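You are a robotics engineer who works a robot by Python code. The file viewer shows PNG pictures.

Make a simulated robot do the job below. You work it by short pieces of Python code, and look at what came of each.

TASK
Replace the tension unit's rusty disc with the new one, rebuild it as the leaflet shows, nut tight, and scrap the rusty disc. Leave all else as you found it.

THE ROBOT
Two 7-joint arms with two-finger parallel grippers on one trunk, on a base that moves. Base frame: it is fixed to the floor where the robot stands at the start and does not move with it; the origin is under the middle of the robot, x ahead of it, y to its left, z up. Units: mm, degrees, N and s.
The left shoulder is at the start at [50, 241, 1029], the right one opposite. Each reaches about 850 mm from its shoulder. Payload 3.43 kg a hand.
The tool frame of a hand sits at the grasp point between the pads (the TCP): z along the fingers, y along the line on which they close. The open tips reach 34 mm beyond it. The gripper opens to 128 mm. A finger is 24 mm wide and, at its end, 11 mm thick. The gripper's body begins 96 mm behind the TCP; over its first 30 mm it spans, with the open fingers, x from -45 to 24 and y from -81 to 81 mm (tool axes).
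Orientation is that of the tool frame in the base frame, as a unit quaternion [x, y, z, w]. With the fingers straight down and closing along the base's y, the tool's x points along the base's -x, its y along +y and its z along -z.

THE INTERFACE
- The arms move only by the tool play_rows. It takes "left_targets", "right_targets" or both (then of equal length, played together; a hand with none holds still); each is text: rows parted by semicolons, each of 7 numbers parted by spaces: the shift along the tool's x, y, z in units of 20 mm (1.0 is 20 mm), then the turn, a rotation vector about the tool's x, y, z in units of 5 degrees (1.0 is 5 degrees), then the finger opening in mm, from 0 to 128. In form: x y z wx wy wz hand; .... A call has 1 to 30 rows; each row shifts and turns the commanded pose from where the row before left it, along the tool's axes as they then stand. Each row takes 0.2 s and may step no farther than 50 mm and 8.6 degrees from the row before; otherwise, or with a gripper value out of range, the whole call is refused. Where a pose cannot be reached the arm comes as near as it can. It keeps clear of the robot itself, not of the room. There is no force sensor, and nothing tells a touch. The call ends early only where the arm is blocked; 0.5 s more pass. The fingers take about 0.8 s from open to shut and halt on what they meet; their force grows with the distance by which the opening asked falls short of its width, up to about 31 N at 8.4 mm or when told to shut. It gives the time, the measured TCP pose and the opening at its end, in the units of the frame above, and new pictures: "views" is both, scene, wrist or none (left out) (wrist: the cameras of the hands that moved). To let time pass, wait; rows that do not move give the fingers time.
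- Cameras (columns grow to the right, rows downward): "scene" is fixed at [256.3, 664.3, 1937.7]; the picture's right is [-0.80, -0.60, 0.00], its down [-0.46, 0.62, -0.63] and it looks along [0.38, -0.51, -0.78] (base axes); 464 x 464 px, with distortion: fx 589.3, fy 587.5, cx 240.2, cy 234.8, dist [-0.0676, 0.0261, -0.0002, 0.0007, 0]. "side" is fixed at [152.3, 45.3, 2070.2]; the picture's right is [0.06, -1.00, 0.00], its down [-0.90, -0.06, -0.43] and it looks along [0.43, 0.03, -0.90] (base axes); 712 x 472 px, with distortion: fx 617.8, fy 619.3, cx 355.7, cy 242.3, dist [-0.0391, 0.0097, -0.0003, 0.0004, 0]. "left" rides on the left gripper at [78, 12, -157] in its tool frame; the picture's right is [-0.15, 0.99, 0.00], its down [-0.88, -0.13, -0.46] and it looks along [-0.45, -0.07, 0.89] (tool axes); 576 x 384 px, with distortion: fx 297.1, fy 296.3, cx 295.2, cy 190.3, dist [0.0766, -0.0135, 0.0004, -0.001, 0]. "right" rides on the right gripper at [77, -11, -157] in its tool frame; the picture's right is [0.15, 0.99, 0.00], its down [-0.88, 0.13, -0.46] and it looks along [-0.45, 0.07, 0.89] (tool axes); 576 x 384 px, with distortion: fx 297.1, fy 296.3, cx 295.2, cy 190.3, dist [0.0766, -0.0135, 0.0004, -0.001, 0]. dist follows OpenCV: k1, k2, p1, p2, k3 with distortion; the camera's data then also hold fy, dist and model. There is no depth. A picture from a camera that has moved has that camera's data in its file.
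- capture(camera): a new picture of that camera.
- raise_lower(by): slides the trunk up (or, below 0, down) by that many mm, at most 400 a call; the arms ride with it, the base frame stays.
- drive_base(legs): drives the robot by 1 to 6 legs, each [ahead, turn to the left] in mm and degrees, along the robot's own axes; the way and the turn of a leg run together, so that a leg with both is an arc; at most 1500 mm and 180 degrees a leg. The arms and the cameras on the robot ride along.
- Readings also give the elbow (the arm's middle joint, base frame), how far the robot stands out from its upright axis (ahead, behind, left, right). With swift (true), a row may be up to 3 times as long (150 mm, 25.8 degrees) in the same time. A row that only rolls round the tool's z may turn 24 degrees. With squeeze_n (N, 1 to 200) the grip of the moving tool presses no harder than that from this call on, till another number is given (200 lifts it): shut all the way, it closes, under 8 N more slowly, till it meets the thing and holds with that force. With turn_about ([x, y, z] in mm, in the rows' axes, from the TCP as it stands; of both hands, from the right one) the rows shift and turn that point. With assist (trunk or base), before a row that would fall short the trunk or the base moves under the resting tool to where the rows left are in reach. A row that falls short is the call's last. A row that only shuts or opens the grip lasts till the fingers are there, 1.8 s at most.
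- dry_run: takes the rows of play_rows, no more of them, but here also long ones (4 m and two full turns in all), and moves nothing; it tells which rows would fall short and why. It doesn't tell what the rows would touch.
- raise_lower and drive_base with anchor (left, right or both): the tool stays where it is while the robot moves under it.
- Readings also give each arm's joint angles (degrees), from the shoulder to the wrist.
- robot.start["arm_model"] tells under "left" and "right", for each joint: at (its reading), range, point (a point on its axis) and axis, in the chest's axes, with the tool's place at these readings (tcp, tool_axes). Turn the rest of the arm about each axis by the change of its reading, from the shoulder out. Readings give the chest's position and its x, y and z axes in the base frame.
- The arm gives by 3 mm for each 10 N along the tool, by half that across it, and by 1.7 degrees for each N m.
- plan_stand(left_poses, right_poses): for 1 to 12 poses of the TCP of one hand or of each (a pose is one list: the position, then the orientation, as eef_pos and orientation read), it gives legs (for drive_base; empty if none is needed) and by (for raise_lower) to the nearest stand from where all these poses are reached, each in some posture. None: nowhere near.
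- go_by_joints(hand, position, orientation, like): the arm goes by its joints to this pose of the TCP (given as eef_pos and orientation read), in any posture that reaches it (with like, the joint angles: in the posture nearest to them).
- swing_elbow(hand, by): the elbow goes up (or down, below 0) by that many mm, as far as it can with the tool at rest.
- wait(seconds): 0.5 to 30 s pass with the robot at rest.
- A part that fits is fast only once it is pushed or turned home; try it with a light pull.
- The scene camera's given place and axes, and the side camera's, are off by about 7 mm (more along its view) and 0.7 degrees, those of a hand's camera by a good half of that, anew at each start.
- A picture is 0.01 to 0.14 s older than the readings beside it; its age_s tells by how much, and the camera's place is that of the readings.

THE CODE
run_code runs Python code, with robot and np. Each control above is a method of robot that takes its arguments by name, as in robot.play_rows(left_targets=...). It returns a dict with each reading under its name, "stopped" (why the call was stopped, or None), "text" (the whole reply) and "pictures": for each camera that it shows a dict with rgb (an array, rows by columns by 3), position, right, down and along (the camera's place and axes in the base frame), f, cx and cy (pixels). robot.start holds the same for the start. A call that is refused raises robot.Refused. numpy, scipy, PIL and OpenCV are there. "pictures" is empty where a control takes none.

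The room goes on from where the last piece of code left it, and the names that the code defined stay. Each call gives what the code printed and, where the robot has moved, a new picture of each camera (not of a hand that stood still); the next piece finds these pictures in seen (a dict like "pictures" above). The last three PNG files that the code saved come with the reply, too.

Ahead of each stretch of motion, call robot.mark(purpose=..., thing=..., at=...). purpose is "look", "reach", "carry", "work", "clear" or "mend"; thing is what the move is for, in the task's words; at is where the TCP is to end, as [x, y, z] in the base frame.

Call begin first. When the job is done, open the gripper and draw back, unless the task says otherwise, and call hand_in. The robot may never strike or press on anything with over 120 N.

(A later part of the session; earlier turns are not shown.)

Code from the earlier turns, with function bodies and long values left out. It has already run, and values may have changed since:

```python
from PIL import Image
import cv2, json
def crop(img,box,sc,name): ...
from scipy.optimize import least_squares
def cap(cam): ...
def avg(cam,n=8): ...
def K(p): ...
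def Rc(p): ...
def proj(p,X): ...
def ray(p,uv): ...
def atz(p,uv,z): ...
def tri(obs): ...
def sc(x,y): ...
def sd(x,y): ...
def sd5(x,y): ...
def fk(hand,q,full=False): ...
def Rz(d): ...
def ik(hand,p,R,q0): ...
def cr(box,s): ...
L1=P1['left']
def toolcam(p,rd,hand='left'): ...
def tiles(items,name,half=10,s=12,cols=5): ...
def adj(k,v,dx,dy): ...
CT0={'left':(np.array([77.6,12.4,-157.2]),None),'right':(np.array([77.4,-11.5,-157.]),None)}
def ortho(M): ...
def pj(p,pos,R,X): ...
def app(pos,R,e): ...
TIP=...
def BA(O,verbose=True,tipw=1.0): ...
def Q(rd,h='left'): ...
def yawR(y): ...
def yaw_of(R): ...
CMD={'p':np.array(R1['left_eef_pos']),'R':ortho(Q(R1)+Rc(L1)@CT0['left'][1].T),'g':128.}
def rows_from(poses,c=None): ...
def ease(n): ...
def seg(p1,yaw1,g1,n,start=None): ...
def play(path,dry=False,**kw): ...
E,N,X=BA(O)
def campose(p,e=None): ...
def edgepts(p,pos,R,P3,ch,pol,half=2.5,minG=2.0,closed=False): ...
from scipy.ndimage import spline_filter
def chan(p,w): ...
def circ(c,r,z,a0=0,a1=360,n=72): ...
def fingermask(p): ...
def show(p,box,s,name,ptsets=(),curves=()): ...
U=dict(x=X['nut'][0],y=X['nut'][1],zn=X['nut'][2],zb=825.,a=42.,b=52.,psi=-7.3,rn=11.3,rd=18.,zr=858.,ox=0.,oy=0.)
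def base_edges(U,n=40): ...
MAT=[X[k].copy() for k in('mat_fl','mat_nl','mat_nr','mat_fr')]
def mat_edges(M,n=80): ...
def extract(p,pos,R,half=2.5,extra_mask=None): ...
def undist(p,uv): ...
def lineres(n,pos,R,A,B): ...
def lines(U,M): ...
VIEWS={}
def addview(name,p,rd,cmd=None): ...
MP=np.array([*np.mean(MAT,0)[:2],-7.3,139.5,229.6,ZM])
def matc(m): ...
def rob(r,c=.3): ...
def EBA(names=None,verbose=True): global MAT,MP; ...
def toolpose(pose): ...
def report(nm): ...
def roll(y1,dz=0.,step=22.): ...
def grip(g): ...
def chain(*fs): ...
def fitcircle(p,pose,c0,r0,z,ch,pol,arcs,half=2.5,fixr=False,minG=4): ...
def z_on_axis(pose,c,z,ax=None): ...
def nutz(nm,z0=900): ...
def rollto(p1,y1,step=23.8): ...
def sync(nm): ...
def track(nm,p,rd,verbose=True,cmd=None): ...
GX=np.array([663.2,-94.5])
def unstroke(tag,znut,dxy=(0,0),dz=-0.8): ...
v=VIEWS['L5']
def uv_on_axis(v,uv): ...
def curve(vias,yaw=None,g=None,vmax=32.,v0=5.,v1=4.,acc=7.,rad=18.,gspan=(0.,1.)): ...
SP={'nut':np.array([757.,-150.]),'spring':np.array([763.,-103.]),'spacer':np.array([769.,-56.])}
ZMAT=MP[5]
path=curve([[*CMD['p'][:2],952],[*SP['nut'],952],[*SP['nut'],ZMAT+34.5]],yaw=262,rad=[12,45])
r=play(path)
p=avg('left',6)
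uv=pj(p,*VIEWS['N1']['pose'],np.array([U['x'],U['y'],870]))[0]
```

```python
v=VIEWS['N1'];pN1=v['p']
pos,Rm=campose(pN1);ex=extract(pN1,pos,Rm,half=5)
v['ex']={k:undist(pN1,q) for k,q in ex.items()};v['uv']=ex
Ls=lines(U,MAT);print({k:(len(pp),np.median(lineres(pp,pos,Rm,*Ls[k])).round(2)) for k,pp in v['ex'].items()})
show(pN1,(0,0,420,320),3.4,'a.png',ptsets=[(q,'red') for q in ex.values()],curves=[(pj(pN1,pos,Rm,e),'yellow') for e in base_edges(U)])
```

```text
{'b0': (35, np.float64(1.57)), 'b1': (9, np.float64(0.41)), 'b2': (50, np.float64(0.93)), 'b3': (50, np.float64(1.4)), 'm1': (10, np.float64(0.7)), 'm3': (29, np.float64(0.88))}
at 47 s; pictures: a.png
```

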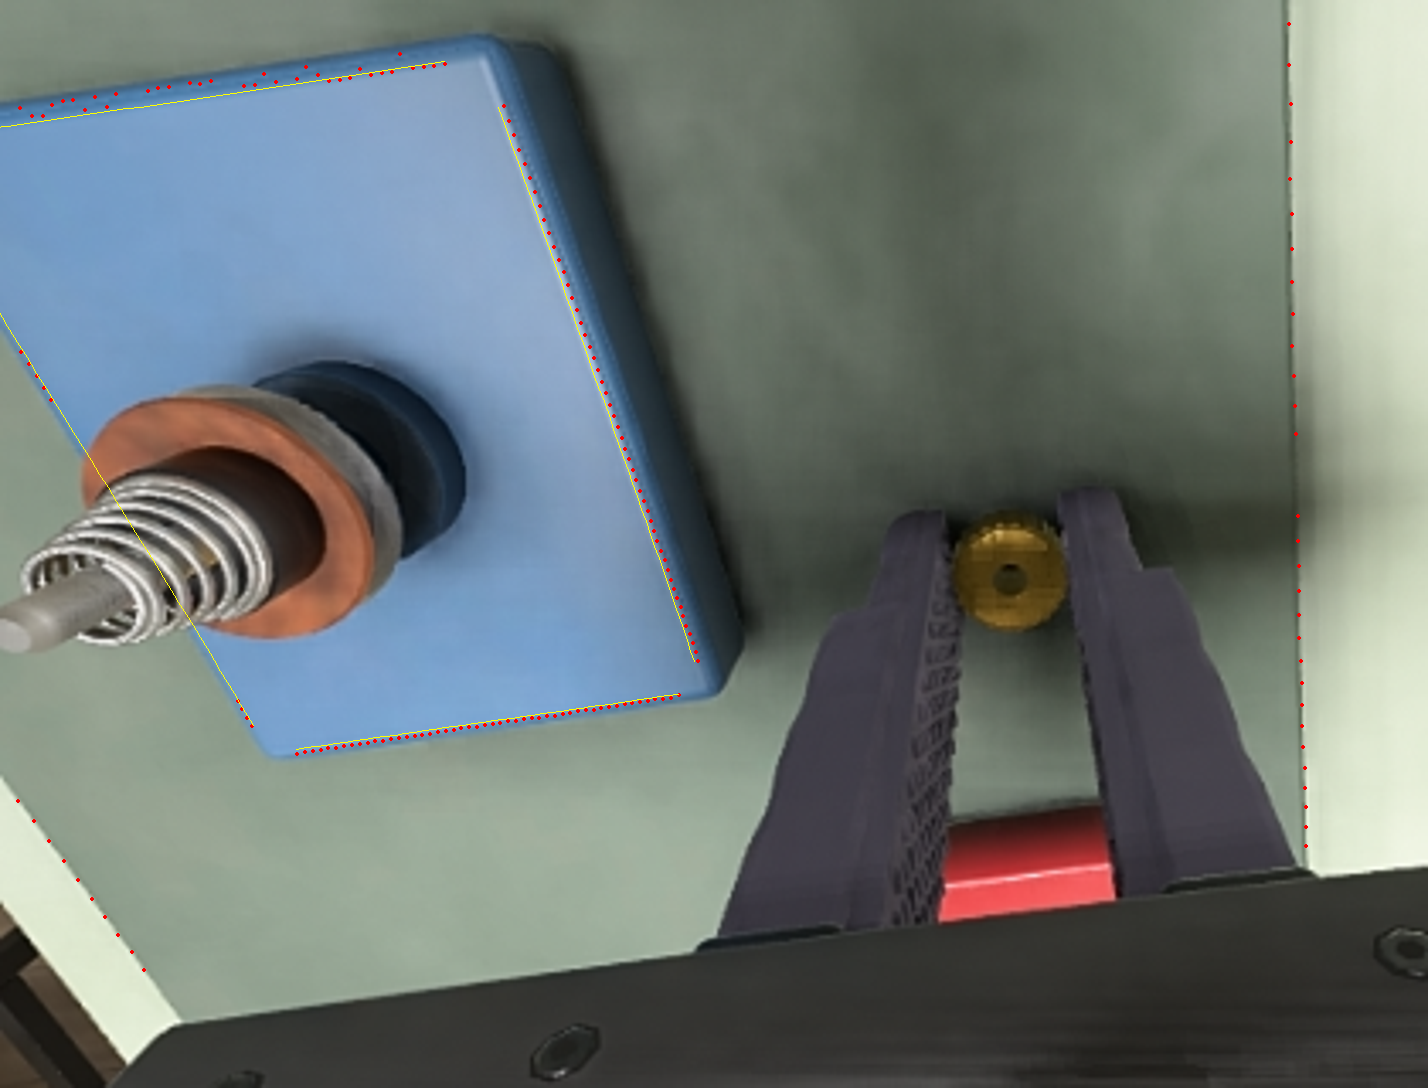

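```python
U.update(a=42.0,b=52.0,zb=826.9,rho=3.0,bm=0.0,bb=0.0)   # axes of the rounded top edges
def sil_pts(U,pos,n=50):
    out={}
    for i,e in enumerate(base_edges(U,n)):
        u=e[-1]-e[0];u/=np.linalg.norm(u);o=np.array([u[1],-u[0],0.])
        if (pos-e[0])@o>-4: continue
        w=e[0]-pos;w-=u*(w@u);dist=np.linalg.norm(w);w/=dist;m=np.cross(u,w);m*=np.sign(m@o)
        out['b%d'%i]=e+U['rho']*m
    return out
def extract(p,pos,R,half=2.5,extra_mask=None):
    fm=fingermask(p); out={}
    st=np.zeros_like(fm)
    hull=np.vstack([pj(p,pos,R,circ((U['x'],U['y']),r_,z_)) for r_,z_ in[(17,826),(20,862),(14,905)]])
    cv2.fillConvexPoly(st,cv2.convexHull(np.clip(hull,-2000,2000).astype(np.int32)),1); fm=fm|st
    f=p['f32']; ch=spline_filter(100*(f[...,2]-f[...,0])/(f.sum(2)/3+20),order=3)
    ch=chan(p,[-1,0,1])
    for k,e in sil_pts(U,pos).items():
        c=(e-pos)@R; ok=(c[:,2]>40)&(np.abs(c[:,0]/c[:,2])<1.05)&(np.abs(c[:,1]/c[:,2])<.7)
        if ok.sum()<5: continue
        uv,idx=edgepts(p,pos,R,e[ok],ch,-1,half=half,minG=6)
        if len(uv): out[k]=uv[fm[uv[:,1].round().astype(int),uv[:,0].round().astype(int)]==0]
    ch=chan(p,[1,0,0])
    for i,e in enumerate(mat_edges(MAT,120)):
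        c=(e-pos)@R; ok=(c[:,2]>50)&(np.abs(c[:,0]/c[:,2])<1.05)&(np.abs(c[:,1]/c[:,2])<.7)
        if ok.sum()<5: continue
        uv,idx=edgepts(p,pos,R,e[ok],ch,1,half=half+1,minG=12)
        if len(uv): out['m%d'%i]=uv[fm[uv[:,1].round().astype(int),uv[:,0].round().astype(int)]==0]
    return {k:v for k,v in out.items() if len(v)>3}
def lines(U,M):
    d={'b%d'%i:(e[0],e[-1],U['rho'],U['bb']) for i,e in enumerate(base_edges(U,2))}; d.update({'m%d'%i:(M[i],M[(i+1)%4],0.,U['bm']) for i in range(4)}); return d
def lineres(n,pos,R,A,B,rho,bias):
    u=(B-A)/np.linalg.norm(B-A);o=np.array([u[1],-u[0],0.]);w=A-pos;w=w-u*(w@u);dist=np.linalg.norm(w);w=w/dist;m=np.cross(u,w);m=m*np.sign(m@o)
    s=rho/dist;l=(m*np.sqrt(1-s*s)-w*s)@R
    return 297*(n@l)/np.hypot(l[0],l[1])-bias
UK=['x','y','zb','a','b','psi','rho','bm','bb']
def EBA(names=None,verbose=True,c=.3):
    global MP,MAT
    names=names or list(VIEWS); n=len(names);nu=len(UK)
    def unpack(x): return x[:6],dict(U,**dict(zip(UK,x[6:6+nu]))),x[6+nu:12+nu],x[12+nu:].reshape(n,6)
    base={nm:(np.array(VIEWS[nm]['p']['position']),Rc(VIEWS[nm]['p'])) for nm in names}
    def fv(nm,e,Ls,nn,cp,cR):
        v=VIEWS[nm]; pos,R=app(*app(*base[nm],e),nn)
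        return np.concatenate([rob(lineres(pp,pos,R,*Ls[k]),c)/.6 for k,pp in v['ex'].items()]+[nn/np.array([.8,.8,.8,.1,.1,.1]),(pos-R@cR.T@cp-np.array(v['rd']['left_eef_pos']))/.8])
    def parts(x,only=None):
        e,u,m,Nn=unpack(x); Ls=lines(u,matc(m)); cp,cR=app(*CT0['left'],e)
        if only is not None: return fv(names[only],e,Ls,Nn[only],cp,cR)
        res=[fv(nm,e,Ls,nn,cp,cR) for nm,nn in zip(names,Nn)]
        res.append(np.concatenate([e/np.array([3,3,4,.35,.35,.35])]+[(pj(L1,cp,cR,np.array(Xt,float))[0]-uv)/1.0 for Xt,uv in TIP['left']]+[[(m[5]-803.9)/3,(m[3]-139.5)/1,(m[4]-229.6)/1,(u['rho']-3)/1,u['bm']/.3,u['bb']/.3]]))
        return res
    f=lambda x:np.concatenate(parts(x))
    def jac(x):
        pr=parts(x);f0=np.concatenate(pr);off=np.r_[0,np.cumsum([len(q) for q in pr])];J=np.zeros((len(f0),len(x)));h=1e-4
        for j in range(len(x)):
            y=x.copy();y[j]+=h
            if j<12+nu: J[:,j]=(f(y)-f0)/h
            else:
                i=(j-12-nu)//6;J[off[i]:off[i+1],j]=(parts(y,i)-pr[i])/h
        return J
    x0=np.r_[E['left'],[U[k] for k in UK],MP,np.concatenate([VIEWS[k].get('nn',np.zeros(6)) for k in names])]
    r=least_squares(f,x0,jac=jac,x_scale='jac',max_nfev=40); e,u,m,Nn=unpack(r.x); sd_=np.sqrt(np.diag(np.linalg.inv(r.jac.T@r.jac)))
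    E['left']=e;U.update(u);MP=m;MAT=matc(m);cp,cR=app(*CT0['left'],e)
    if verbose: print('cam in tool',cp,'e',e,'sd',sd_[:6]);print({k:round(float(U[k]),2) for k in UK},sd_[6:6+nu]);print('mat',m,sd_[6+nu:12+nu])
    for nm,nn in zip(names,Nn):
        v=VIEWS[nm];v['nn']=nn;v['pose']=app(*campose(v['p'],e),nn)
        if verbose: report(nm)
def reextract(h):
    for nm,v in VIEWS.items():
        ex=extract(v['p'],*v['pose'],half=h); v['ex']={k:undist(v['p'],q) for k,q in ex.items()}; v['uv']=ex
VIEWS['N1']['pose']=campose(pN1);VIEWS['N1']['nn']=np.zeros(6)
reextract(3.5);EBA(verbose=False,c=1.5);reextract(1.8);EBA(c=.35)
v=VIEWS['N1'];show(pN1,(0,0,420,320),3.4,'a.png',ptsets=[(q,'red') for q in v['uv'].values()])
```

```text
cam in tool [  75.78    9.8  -155.35] e [-2.31  1.1   2.64 -0.04  0.15  0.22] sd [0.36 0.38 0.78 0.05 0.09 0.17]
{'x': 663.32, 'y': -94.38, 'zb': 827.22, 'a': 41.67, 'b': 51.68, 'psi': -7.16, 'rho': 2.72, 'bm': -0.16, 'bb': 0.2} [0.24 0.25 0.92 0.86 0.86 0.19 0.9  0.23 0.15]
mat [685.68 -77.1   -7.21 139.76 229.76 805.35] [0.29 0.37 0.19 0.4  0.57 0.91]
L1 tcp [ 679.79 -138.81 1055.61] tip [ 679.8  -138.85 1021.61] yaw -23.58 tilt [ 0.01 -0.06] | vis-cmd None read-vis [ 0.61 -0.19  0.89] res 0.05 0.07
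L2 tcp [664.02 -94.82 951.34] tip [664.13 -94.83 917.34] yaw -71.92 tilt [ 0.19 -0.01] | vis-cmd [-0.58  0.28 -0.66] read-vis [-0.02  0.12 -1.64] res 0.04 0.08
L3 tcp [663.21 -94.97 924.74] tip [663.33 -94.92 890.74] yaw -71.89 tilt [0.2  0.09] | vis-cmd [-0.59  0.38 -0.26] read-vis [-0.31  1.37  0.46] res 0.04 0.09
L4 tcp [663.26 -94.87 925.09] tip [663.36 -94.8  891.09] yaw -47.37 tilt [0.17 0.12] | vis-cmd [-0.54  0.48 -0.01] read-vis [-0.26  1.27  0.11] res 0.04 0.08
L5 tcp [663.62 -94.02 925.25] tip [663.54 -93.85 891.25] yaw 108.07 tilt [-0.14  0.28] | vis-cmd [-0.18  1.33 -0.55] read-vis [-0.82  0.82  0.45] res 0.05 0.09
L6 tcp [662.98 -94.68 925.6 ] tip [662.89 -94.77 891.6 ] yaw -107.90 tilt [-0.15 -0.15] | vis-cmd [-0.82  0.67 -1.9 ] read-vis [-0.08  0.38 -0.1 ] res 0.04 0.07
L7 tcp [662.62 -95.01 925.05] tip [662.64 -95.02 891.05] yaw -79.96 tilt [ 0.04 -0.02] | vis-cmd [-1.18  0.34 -0.95] read-vis [ 0.58 -0.39  0.25] res 0.05 0.08
L8 tcp [663.09 -94.9  925.7 ] tip [662.99 -94.91 891.7 ] yaw -97.97 tilt [-0.17 -0.02] | vis-cmd [-0.71  0.45 -2.5 ] read-vis [-0.39  0.3  -0.5 ] res 0.05 0.10
L9 tcp [662.85 -95.06 924.75] tip [662.87 -95.2  890.75] yaw -82.02 tilt [ 0.04 -0.24] | vis-cmd [-1.35 -0.06 -2.55] read-vis [-0.15 -0.24 -0.35] res 0.05 0.11
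L10 tcp [662.99 -95.33 925.51] tip [662.98 -95.44 891.51] yaw -95.88 tilt [-0.02 -0.19] | vis-cmd [-1.21 -0.33 -3.99] read-vis [-0.49 -0.47 -0.41] res 0.05 0.09
L11 tcp [661.84 -94.32 928.25] tip [661.84 -94.4  894.25] yaw -81.66 tilt [ 0.01 -0.13] | vis-cmd [-1.36  0.38  1.35] read-vis [-0.94 -0.98 -0.85] res 0.05 0.08
L12 tcp [663.16 -93.99 928.73] tip [663.17 -94.06 894.73] yaw -96.21 tilt [ 0.02 -0.12] | vis-cmd [ 1.28  0.12 -1.9 ] read-vis [-0.36 -0.51 -0.23] res 0.07 0.17
S5a tcp [661.88 -95.82 928.59] tip [661.88 -95.79 894.59] yaw -81.80 tilt [0.   0.05] | vis-cmd [-0.69 -1.52 -1.04] read-vis [-0.18 -0.38 -0.19] res 0.07 0.12
S5b tcp [663.42 -94.25 928.33] tip [663.49 -94.32 894.33] yaw -95.78 tilt [ 0.11 -0.11] | vis-cmd [ 0.22  0.25 -2.17] read-vis [-0.42 -0.65 -1.03] res 0.06 0.09
S5c tcp [663.4  -94.44 930.66] tip [663.48 -94.51 896.66] yaw -95.67 tilt [ 0.13 -0.11] | vis-cmd [ 0.2   0.06 -1.84] read-vis [ 0.2  -0.96  0.34] res 0.05 0.07
N1 tcp [ 758.41 -149.17  843.1 ] tip [ 758.5  -149.12  809.1 ] yaw -97.79 tilt [0.14 0.08] | vis-cmd [1.41 0.83 3.62] read-vis [ 0.69 -1.03  0.5 ] res 0.05 0.11
at 47 s; pictures: a.png
```

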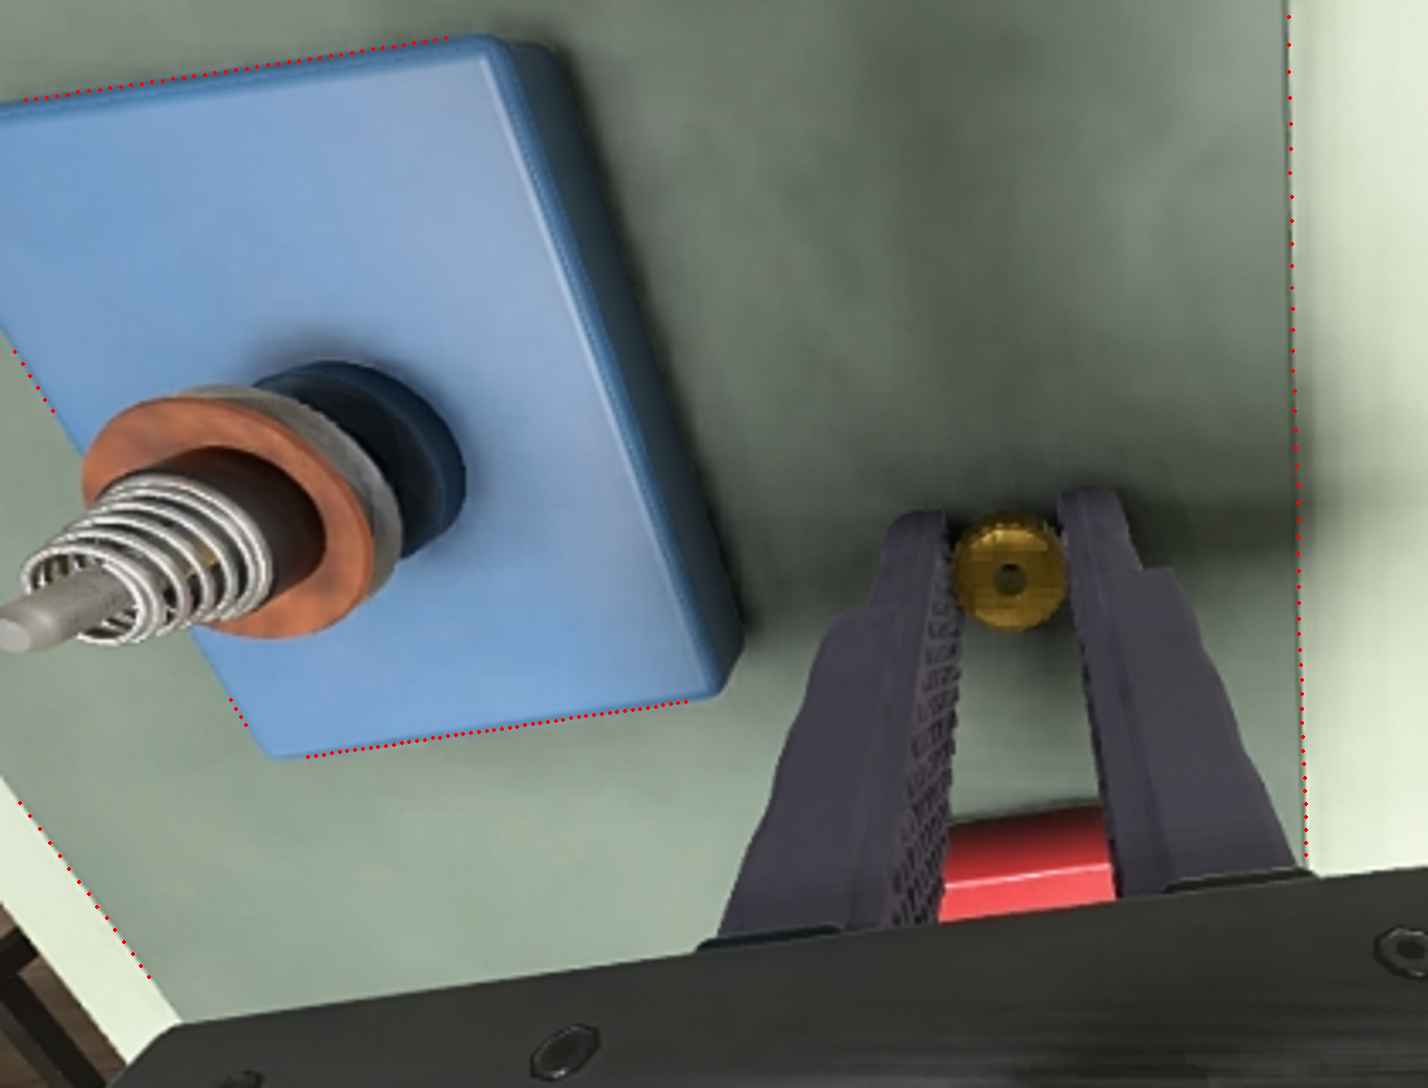

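```python
def overlay(nm,c,prof,box,s,name):
    v=VIEWS[nm];show(v['p'],box,s,name,curves=[(pj(v['p'],*v['pose'],circ(c,r_,z_)),col) for r_,z_,col in prof])
def intool(nm,Pw):
    tp,Rt=toolpose(VIEWS[nm]['pose']);return Rt.T@(np.array(Pw)-tp)
def fit_on_axis(nm,ch,pol,arcs,r0,z0,ax=None,half=3,minG=4):
    v=VIEWS[nm];ax=np.array([U['x'],U['y']]) if ax is None else ax;r_,z=r0,z0;c=ax
    for i in range(3):
        c,r_,uv=fitcircle(v['p'],v['pose'],ax,r_,z,ch,pol,arcs,half=half,minG=minG);z2,side=z_on_axis(v['pose'],c,z,ax);r_*=(v['pose'][0][2]-z2)/(v['pose'][0][2]-z);z=z2
    return round(r_,2),round(z,2),round(side,2),len(uv)
print('rust rim',fit_on_axis('N1',chan(pN1,[1,0,-1]),-1,[(50,310)],17.5,862))
v=VIEWS['N1'];tp,Rt=toolpose(v['pose'])
c,r_,uv=fitcircle(pN1,v['pose'],tp[:2],11.3,818,chan(pN1,[1,0,-1]),-1,[(-50,50)],fixr=True);print('nut far edge',c,pj(pN1,*v['pose'],np.r_[c,818]))
c2,r_,uv=fitcircle(pN1,v['pose'],c,11.3,808,chan(pN1,[1,0,-1]),-1,[(145,215)],fixr=True,half=4,minG=2);print('near edge',c2,z_on_axis(v['pose'],c2,808,c),len(uv))
A_=(U['x'],U['y'])
overlay('N1',A_,[(17.5,862.3,'yellow'),(17.5,853.5,'white'),(10.5,860,'magenta'),(10.5,870,'magenta'),(6.8,888,'cyan'),(2,896.5,'red'),(3,894.5,'red')],(0,100,140,200),10,'a.png')
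overlay('N1',c,[(11.3,818,'cyan'),(11.3,805.4,'red')],(270,140,325,195),14,'b.png')
```

```text
rust rim (np.float64(17.46), np.float64(861.67), np.float64(-0.08), 64)
nut far edge [ 758.9 -149.5] [[296.81 169.24]]
near edge [ 758.71 -150.81] (np.float64(811.2272633361375), np.float64(-0.13854450764162757)) 14
at 47 s; pictures: a.png, b.png
```

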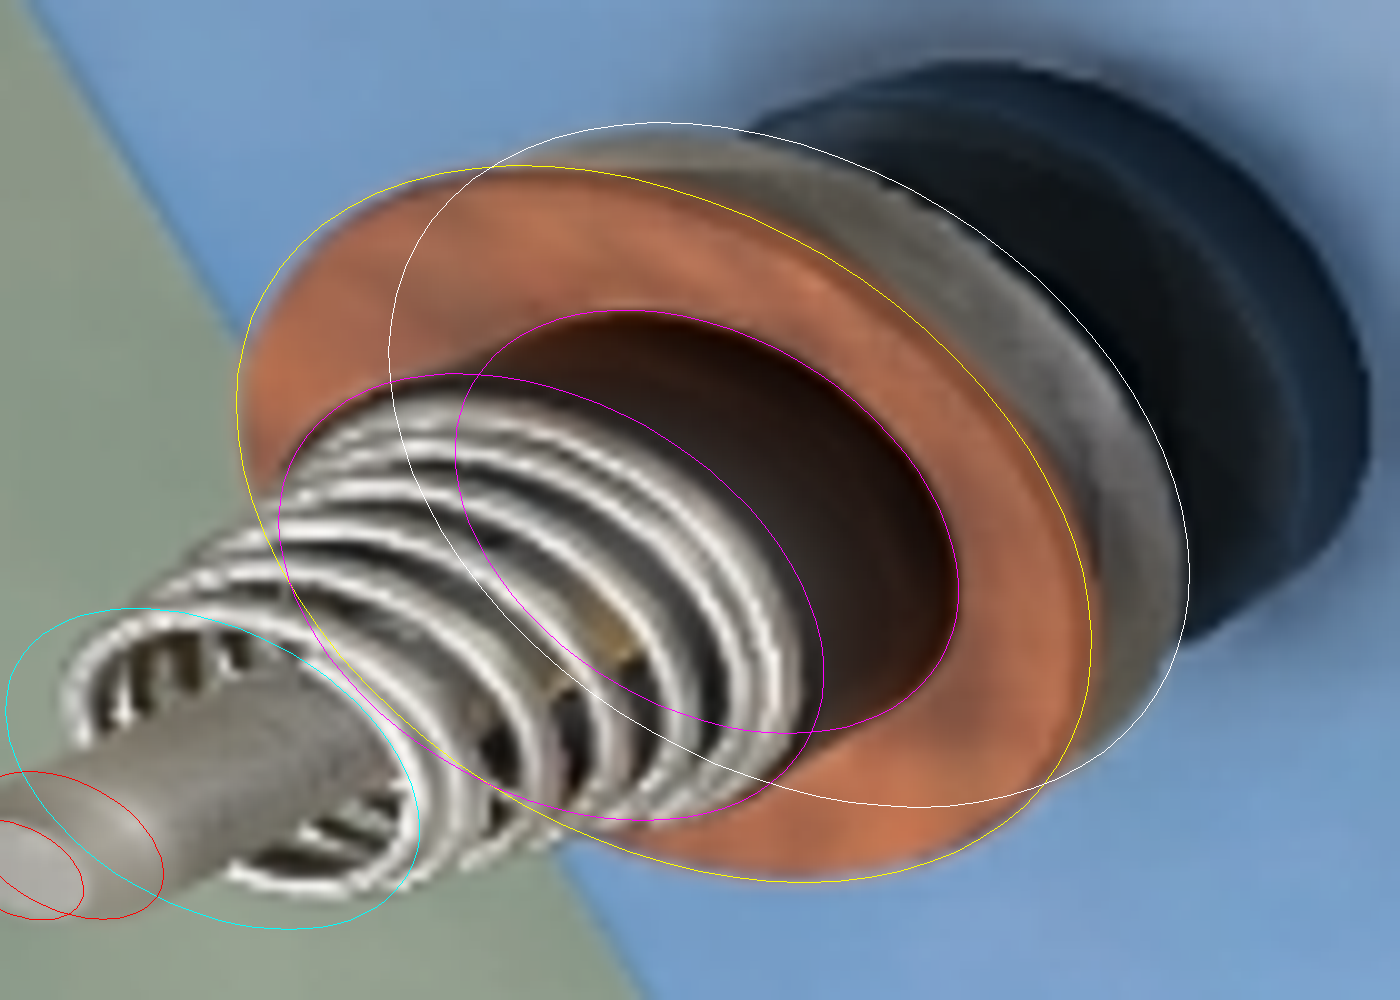

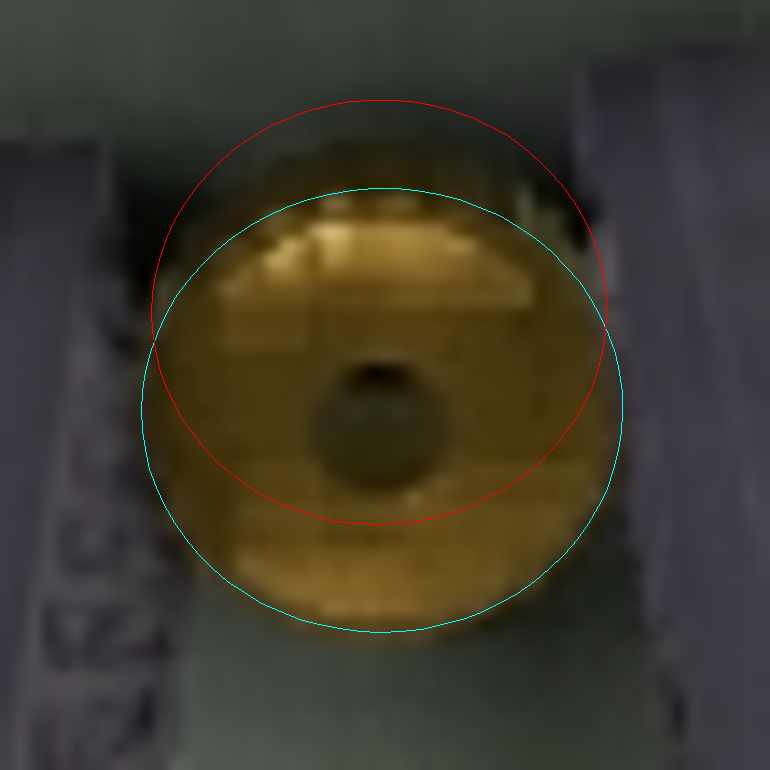

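```python
sync('N1')
robot.mark(purpose="carry",thing="nut",at=[*CMD['p'][:2].round(1),839.6])
r=play(seg(CMD['p']+[0,0,-3.5],262,0,2))
p=avg('left',4);track('N2',p,r)
tp,Rt=toolpose(VIEWS['N2']['pose'])
c,r_,uv=fitcircle(p,VIEWS['N2']['pose'],tp[:2],11.3,tp[2]-25,chan(p,[1,0,-1]),-1,[(-50,50)],fixr=True);print('nut',c,pj(p,*VIEWS['N2']['pose'],np.r_[c,tp[2]-25]))
crop(p['rgb'],(250,105,345,200),8,'b.png')
```

```text
t 47.1 stopped None cmd [ 758.41 -149.17  839.6 ] yaw 262.0 meas-cmd [ 0.59 -1.03  4.  ] rot [-0.03 -0.48  0.3 ] w 21.7 q [124.1, 15.7, -132.8, 85.0, -51.3, 66.2, 154.0] chest 1028.7
N2 tcp [ 758.22 -149.08  843.15] tip [ 758.45 -149.13  809.15] yaw -97.78 tilt [ 0.37 -0.07] | vis-cmd [-0.19  0.09  3.56] read-vis [ 0.78 -1.12  0.45] res 0.04 0.11
nut [ 758.8  -149.45] [[296.79 169.26]]
at 47 s; pictures: scene, side, b.png
```

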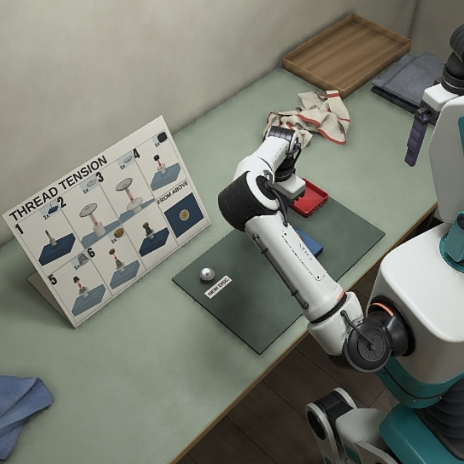

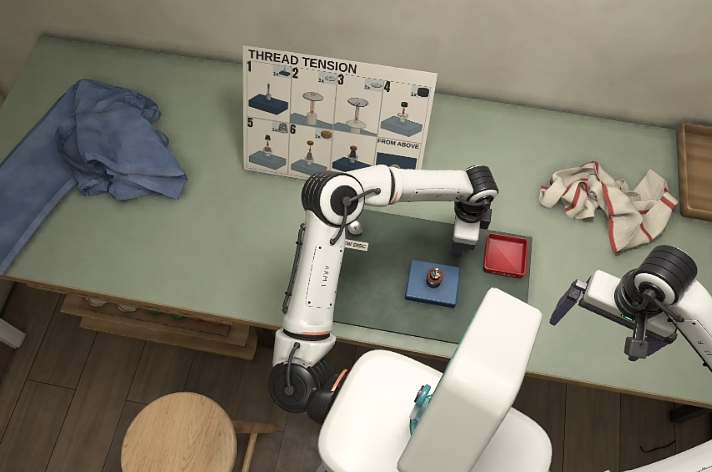

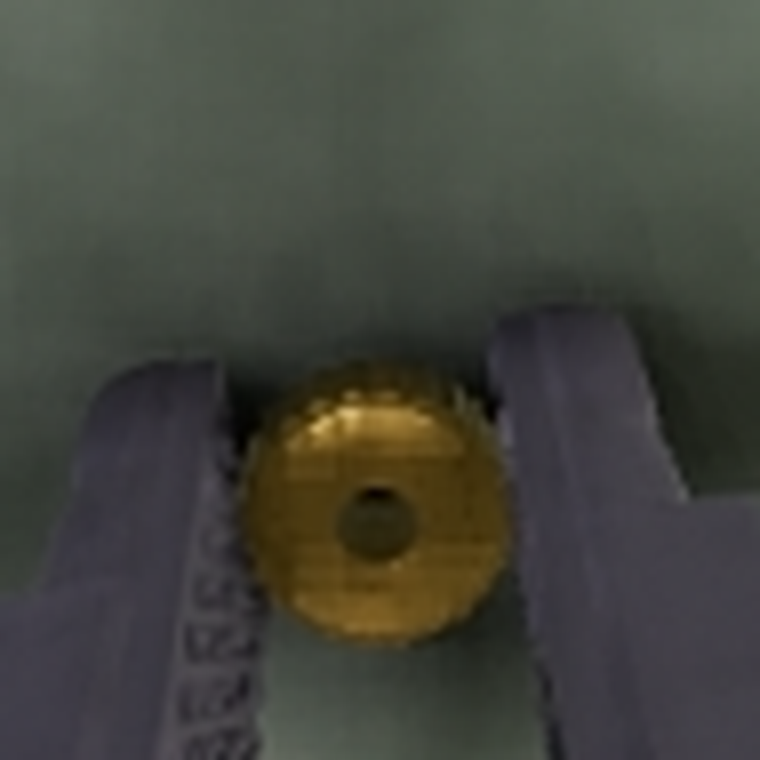

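```python
robot.mark(purpose="clear",thing="nut",at=[*CMD['p'][:2].round(1),843])
r=play(grip(34))
p=avg('left',6);track('N3',p,r)
crop(p['rgb'],(250,105,345,200),8,'b.png')
rr=avg('right',6);Image.fromarray(rr['rgb']).crop((400,130,576,280)).resize((1232,1050),Image.BICUBIC).save('a.png')
```

```text
t 47.9 stopped None cmd [ 758.41 -149.17  839.6 ] yaw 262.0 meas-cmd [ 0.59 -0.43  1.9 ] rot [-0.17 -0.15  0.3 ] w 33.6 q [123.8, 15.8, -132.7, 84.7, -51.1, 66.3, 153.7] chest 1028.5
N3 tcp [ 758.15 -149.28  842.23] tip [ 758.19 -149.39  808.23] yaw -97.69 tilt [ 0.08 -0.18] | vis-cmd [-0.26 -0.11  2.63] read-vis [ 0.85 -0.32 -0.73] res 0.05 0.13
at 48 s; pictures: scene, left, side, b.png, a.png
```

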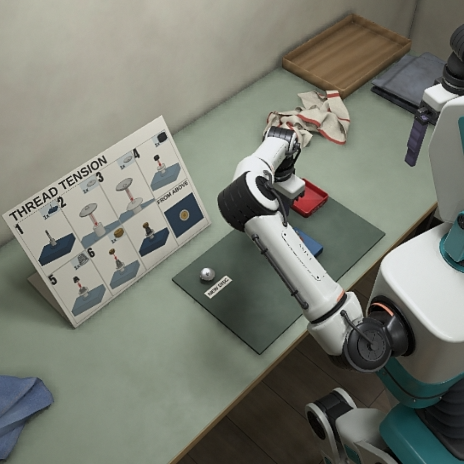

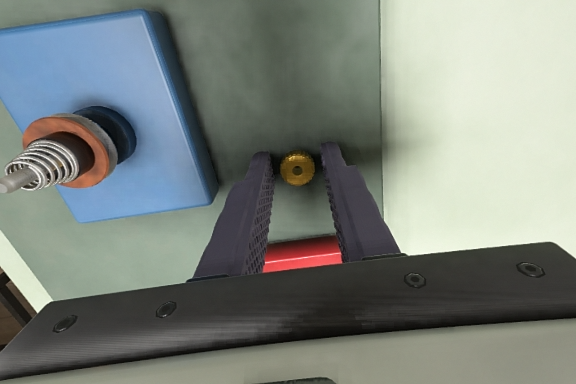

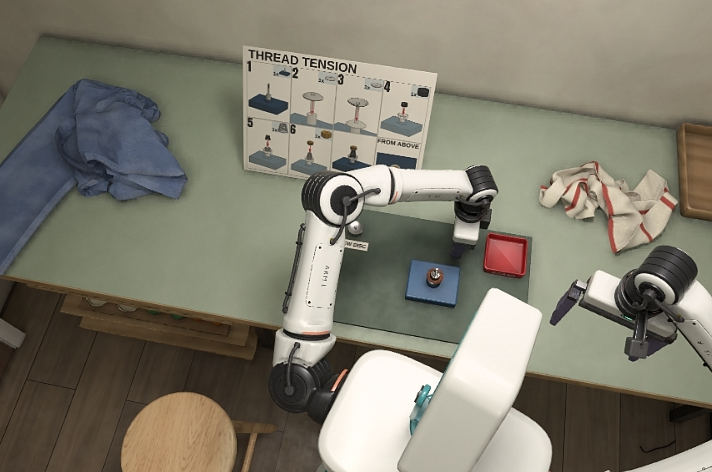

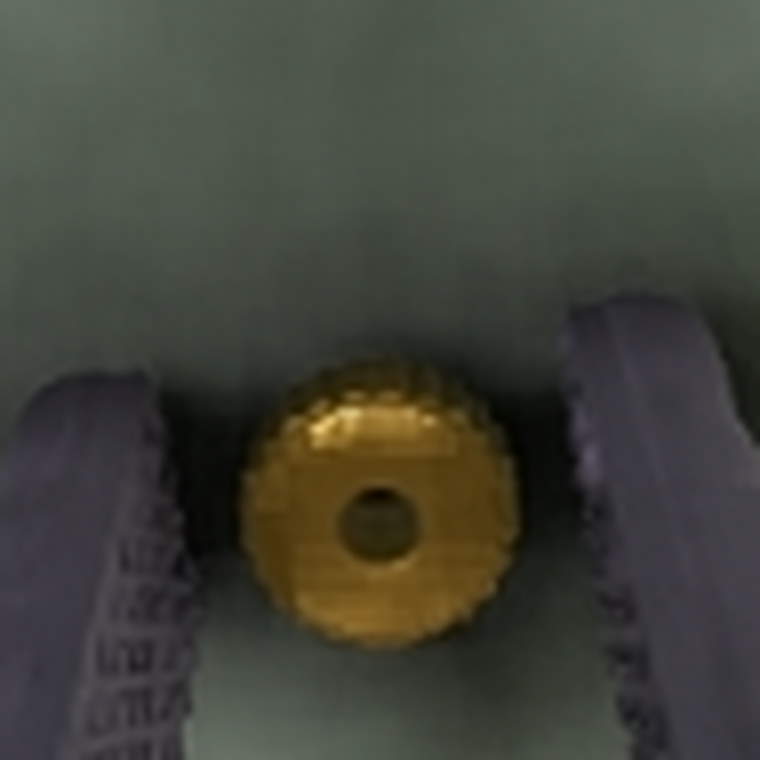

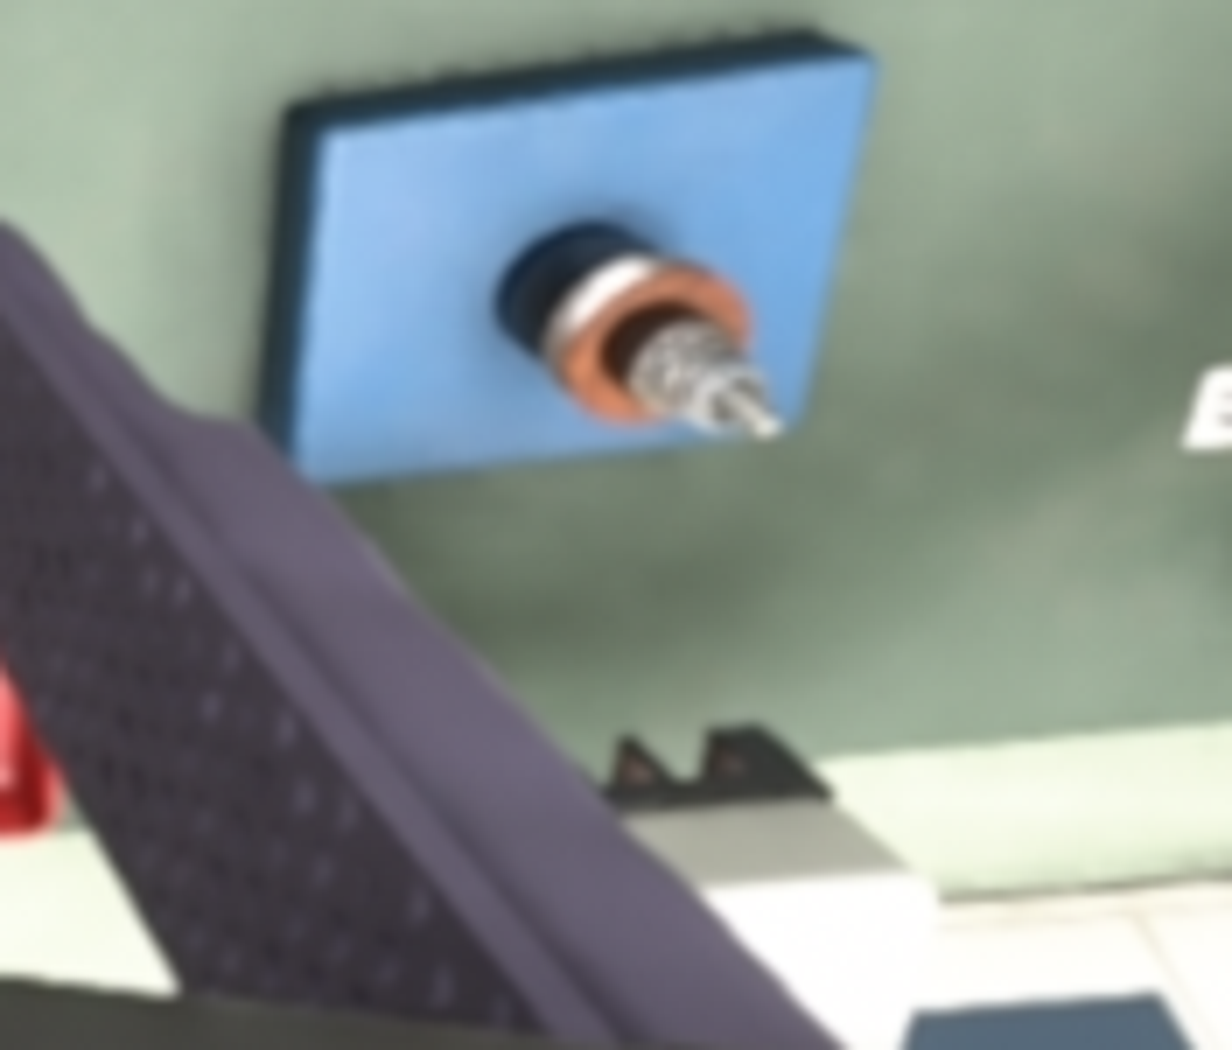

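```python
cp,cR=app(*CT0['left'],E['left'])
items=[];G={}
for nm in['L1','L2','L7','N3','L5']:
    v=VIEWS[nm];w=v['rd']['left_width']
    for sy in(-1,1):
        uv=pj(L1,cp,cR,np.array([12,sy*w/2,34.]))[0];G[nm,sy]=uv;items.append(('%s %d w%.1f'%(nm,sy,w),v['p']['rgb'],uv))
tiles([items[i] for i in(0,2,4,6,8,1,3,5,7,9)],'a.png',half=9,s=16,cols=5)
items=[]
for nm in['L1','L2','L7','N3','L5']:
    v=VIEWS[nm];w=v['rd']['left_width']
    for sy in(-1,1):
        uv=pj(L1,cp,cR,np.array([-12,sy*w/2,34.]))[0];items.append(('%s %d w%.1f'%(nm,sy,w),v['p']['rgb'],uv))
tiles([items[i] for i in(0,2,4,6,8,1,3,5,7,9)],'b.png',half=9,s=16,cols=5)
```

```text
at 48 s; pictures: a.png, b.png
```

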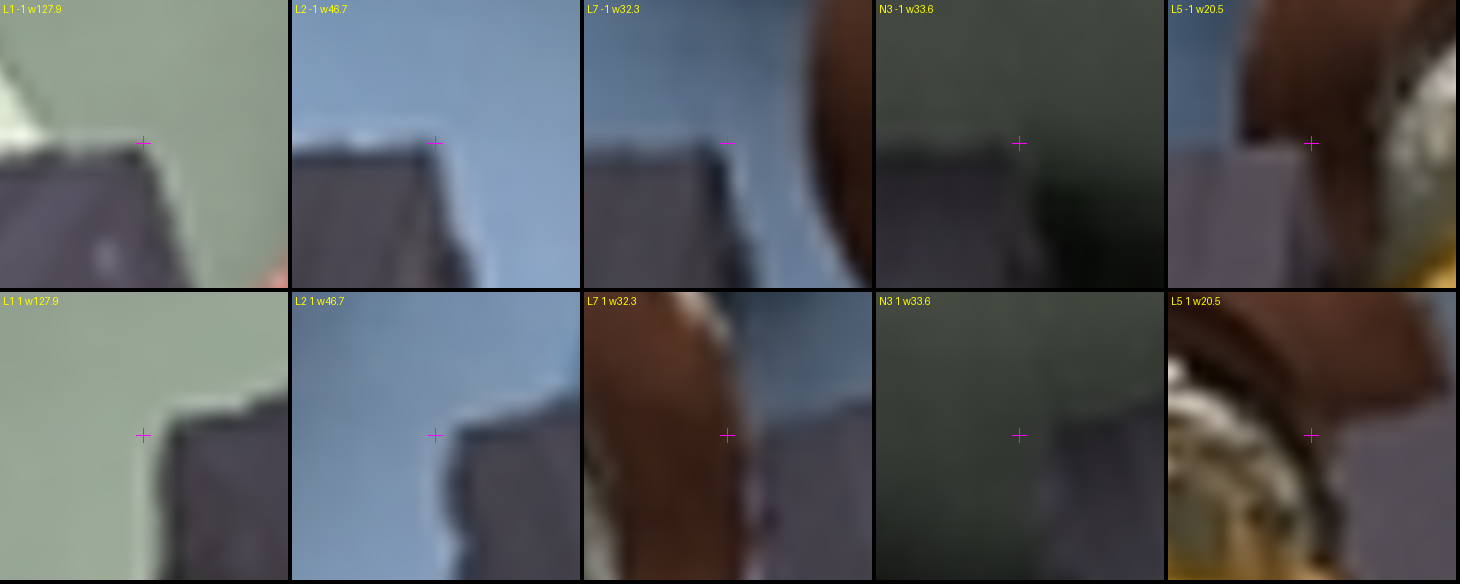

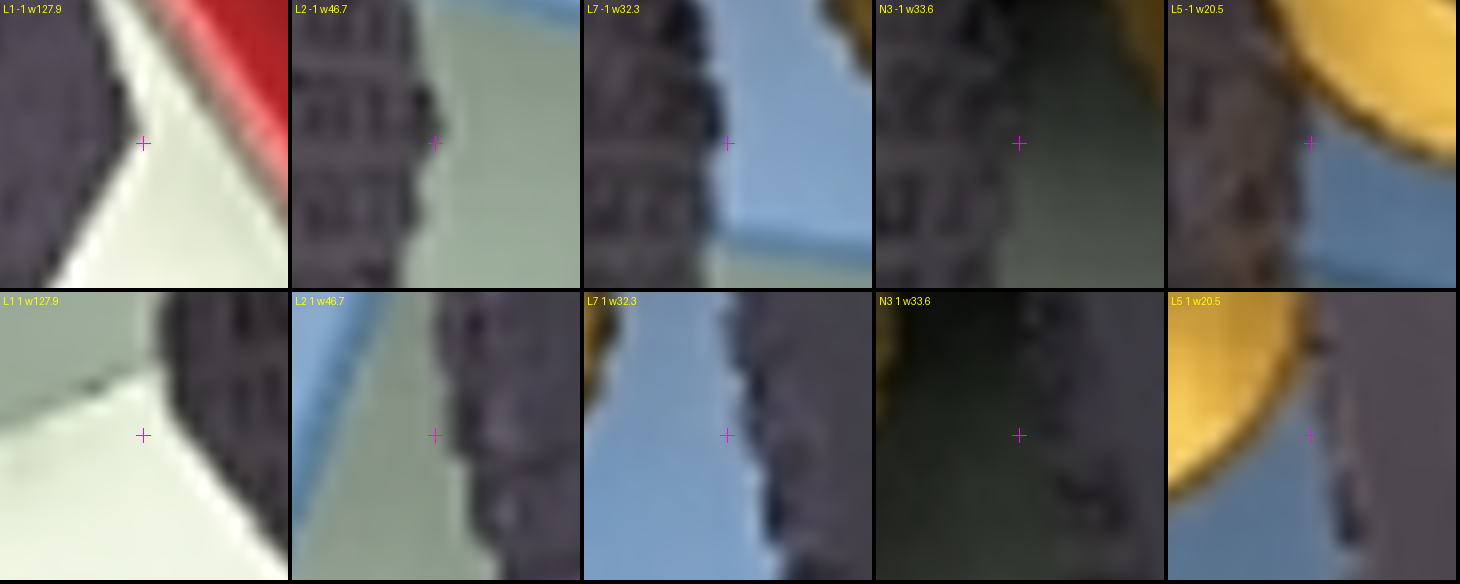

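```python
v=VIEWS['N3'];tp,Rt=toolpose(v['pose'])
c,r_,uv=fitcircle(v['p'],v['pose'],tp[:2],11.3,818.0,chan(v['p'],[1,0,-1]),-1,[(-80,80)],fixr=True);NUTXY=c;print('nut on mat',c)
sync('N3');PX=np.array([663.2,-94.4])
robot.mark(purpose="reach",thing="spring",at=[*PX,908.3])
r=play(curve([[*CMD['p'][:2],948],[*PX,948],[*PX,916]],rad=[50,14]))
p=avg('left',6);track('P1',p,r)
crop(p['rgb'],(250,105,345,200),10,'b.png')
overlay('P1',(U['x'],U['y']),[(17.5,861.7,'yellow'),(10.5,870.7,'magenta'),(6.3,887,'cyan'),(2,896.5,'red')],(250,105,345,200),10,'a.png')
```

```text
nut on mat [ 758.81 -149.49]
t 50.6 stopped None cmd [663.2 -94.4 916. ] yaw 262.0 meas-cmd [-1.6 -0.3 -5.4] rot [-0.01 -0.16  0.3 ] w 33.7 q [142.2, 25.2, -130.6, 109.7, -47.7, 67.9, 164.5] chest 1028.4
P1 tcp [661.79 -94.47 910.74] tip [661.8  -94.54 876.74] yaw -97.70 tilt [ 0.02 -0.11] | vis-cmd [-1.41 -0.07 -5.26] read-vis [-0.19 -0.23 -0.14] res 0.04 0.08
at 51 s; pictures: scene, left, side, b.png, a.png
```

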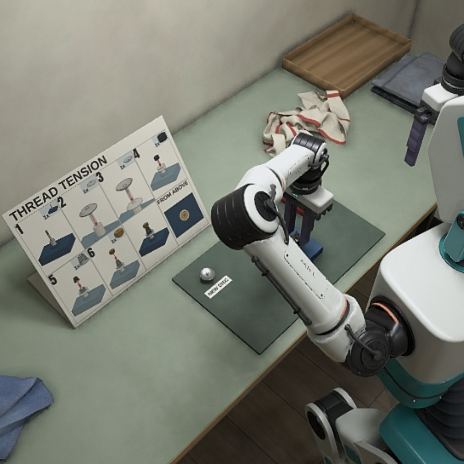

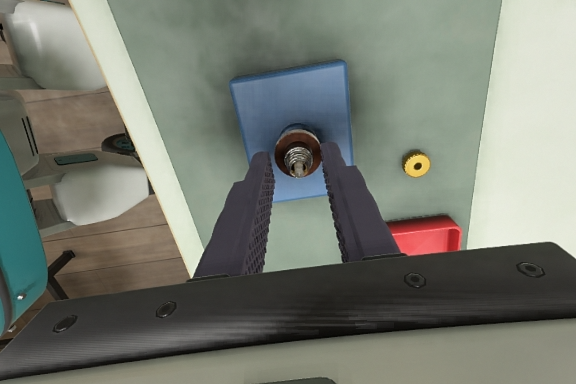

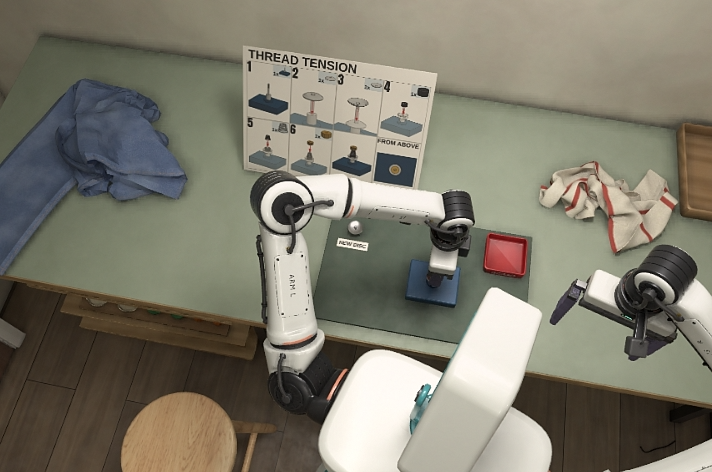

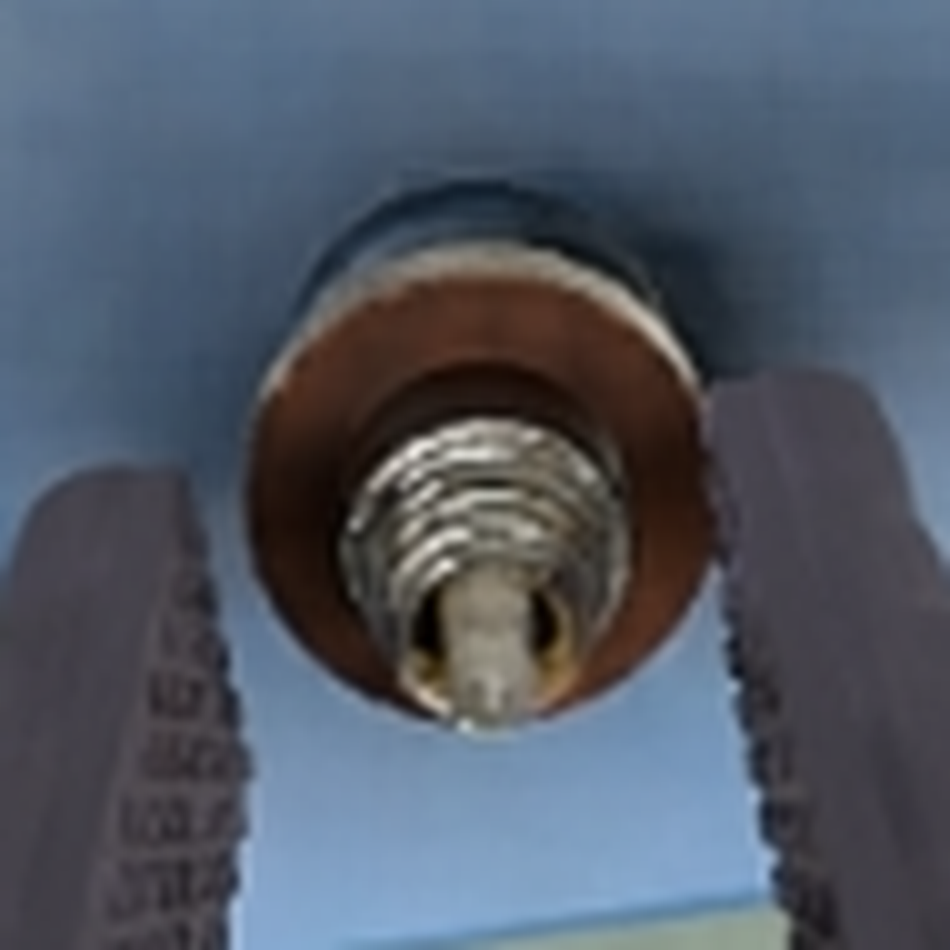

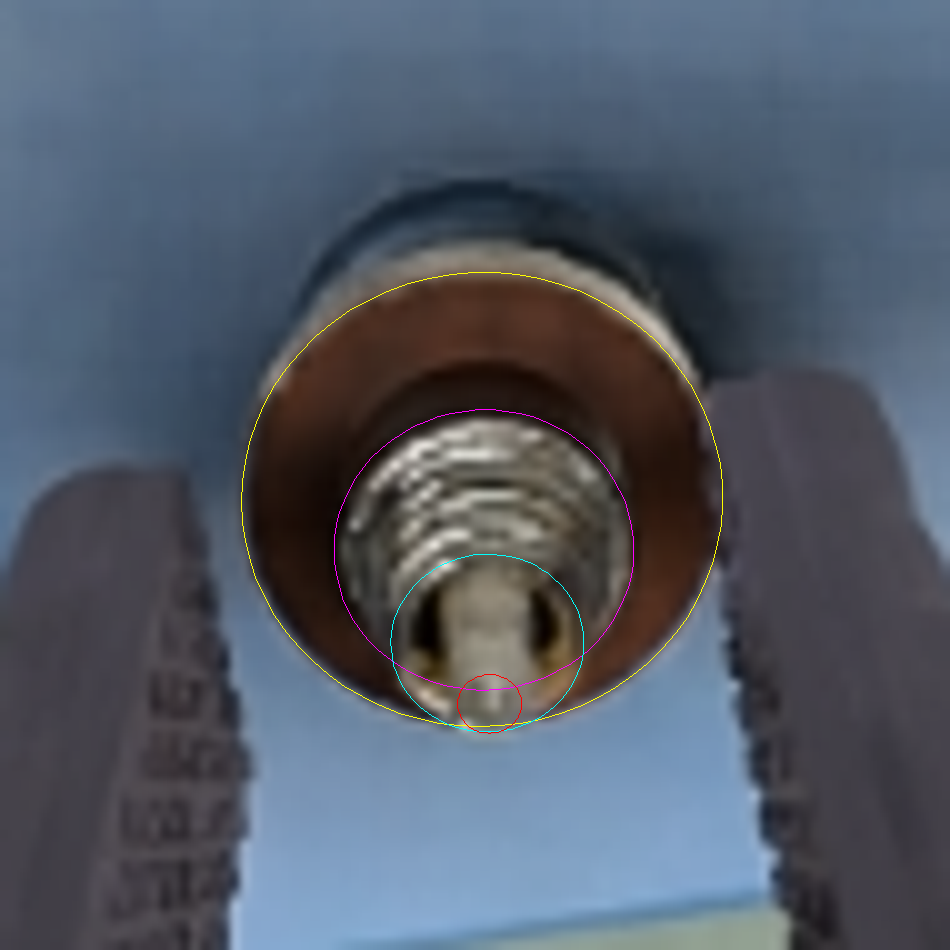

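```python
REACH=36.6
sync('P1')
robot.mark(purpose="reach",thing="spring",at=[*PX,908.9])
r=play(chain(lambda:seg([*PX,908.9],262,30,2),lambda:grip(0)),squeeze_n=12)
p=avg('left',6);track('P2',p,r)
crop(p['rgb'],(250,105,345,200),10,'b.png')
```

```text
t 52.6 stopped None cmd [663.2 -94.4 908.9] yaw 262.0 meas-cmd [ 0.6 -1.4  0.2] rot [-0.01 -0.16  0.13] w 19.2 q [142.3, 24.7, -131.4, 109.5, -47.4, 67.1, 163.9] chest 1029.6
P2 tcp [663.52 -94.59 908.86] tip [663.53 -94.64 874.86] yaw -97.80 tilt [ 0.02 -0.09] | vis-cmd [ 0.32 -0.19 -0.04] read-vis [ 0.28 -1.21  0.24] res 0.04 0.08
at 53 s; pictures: scene, left, side, b.png
```

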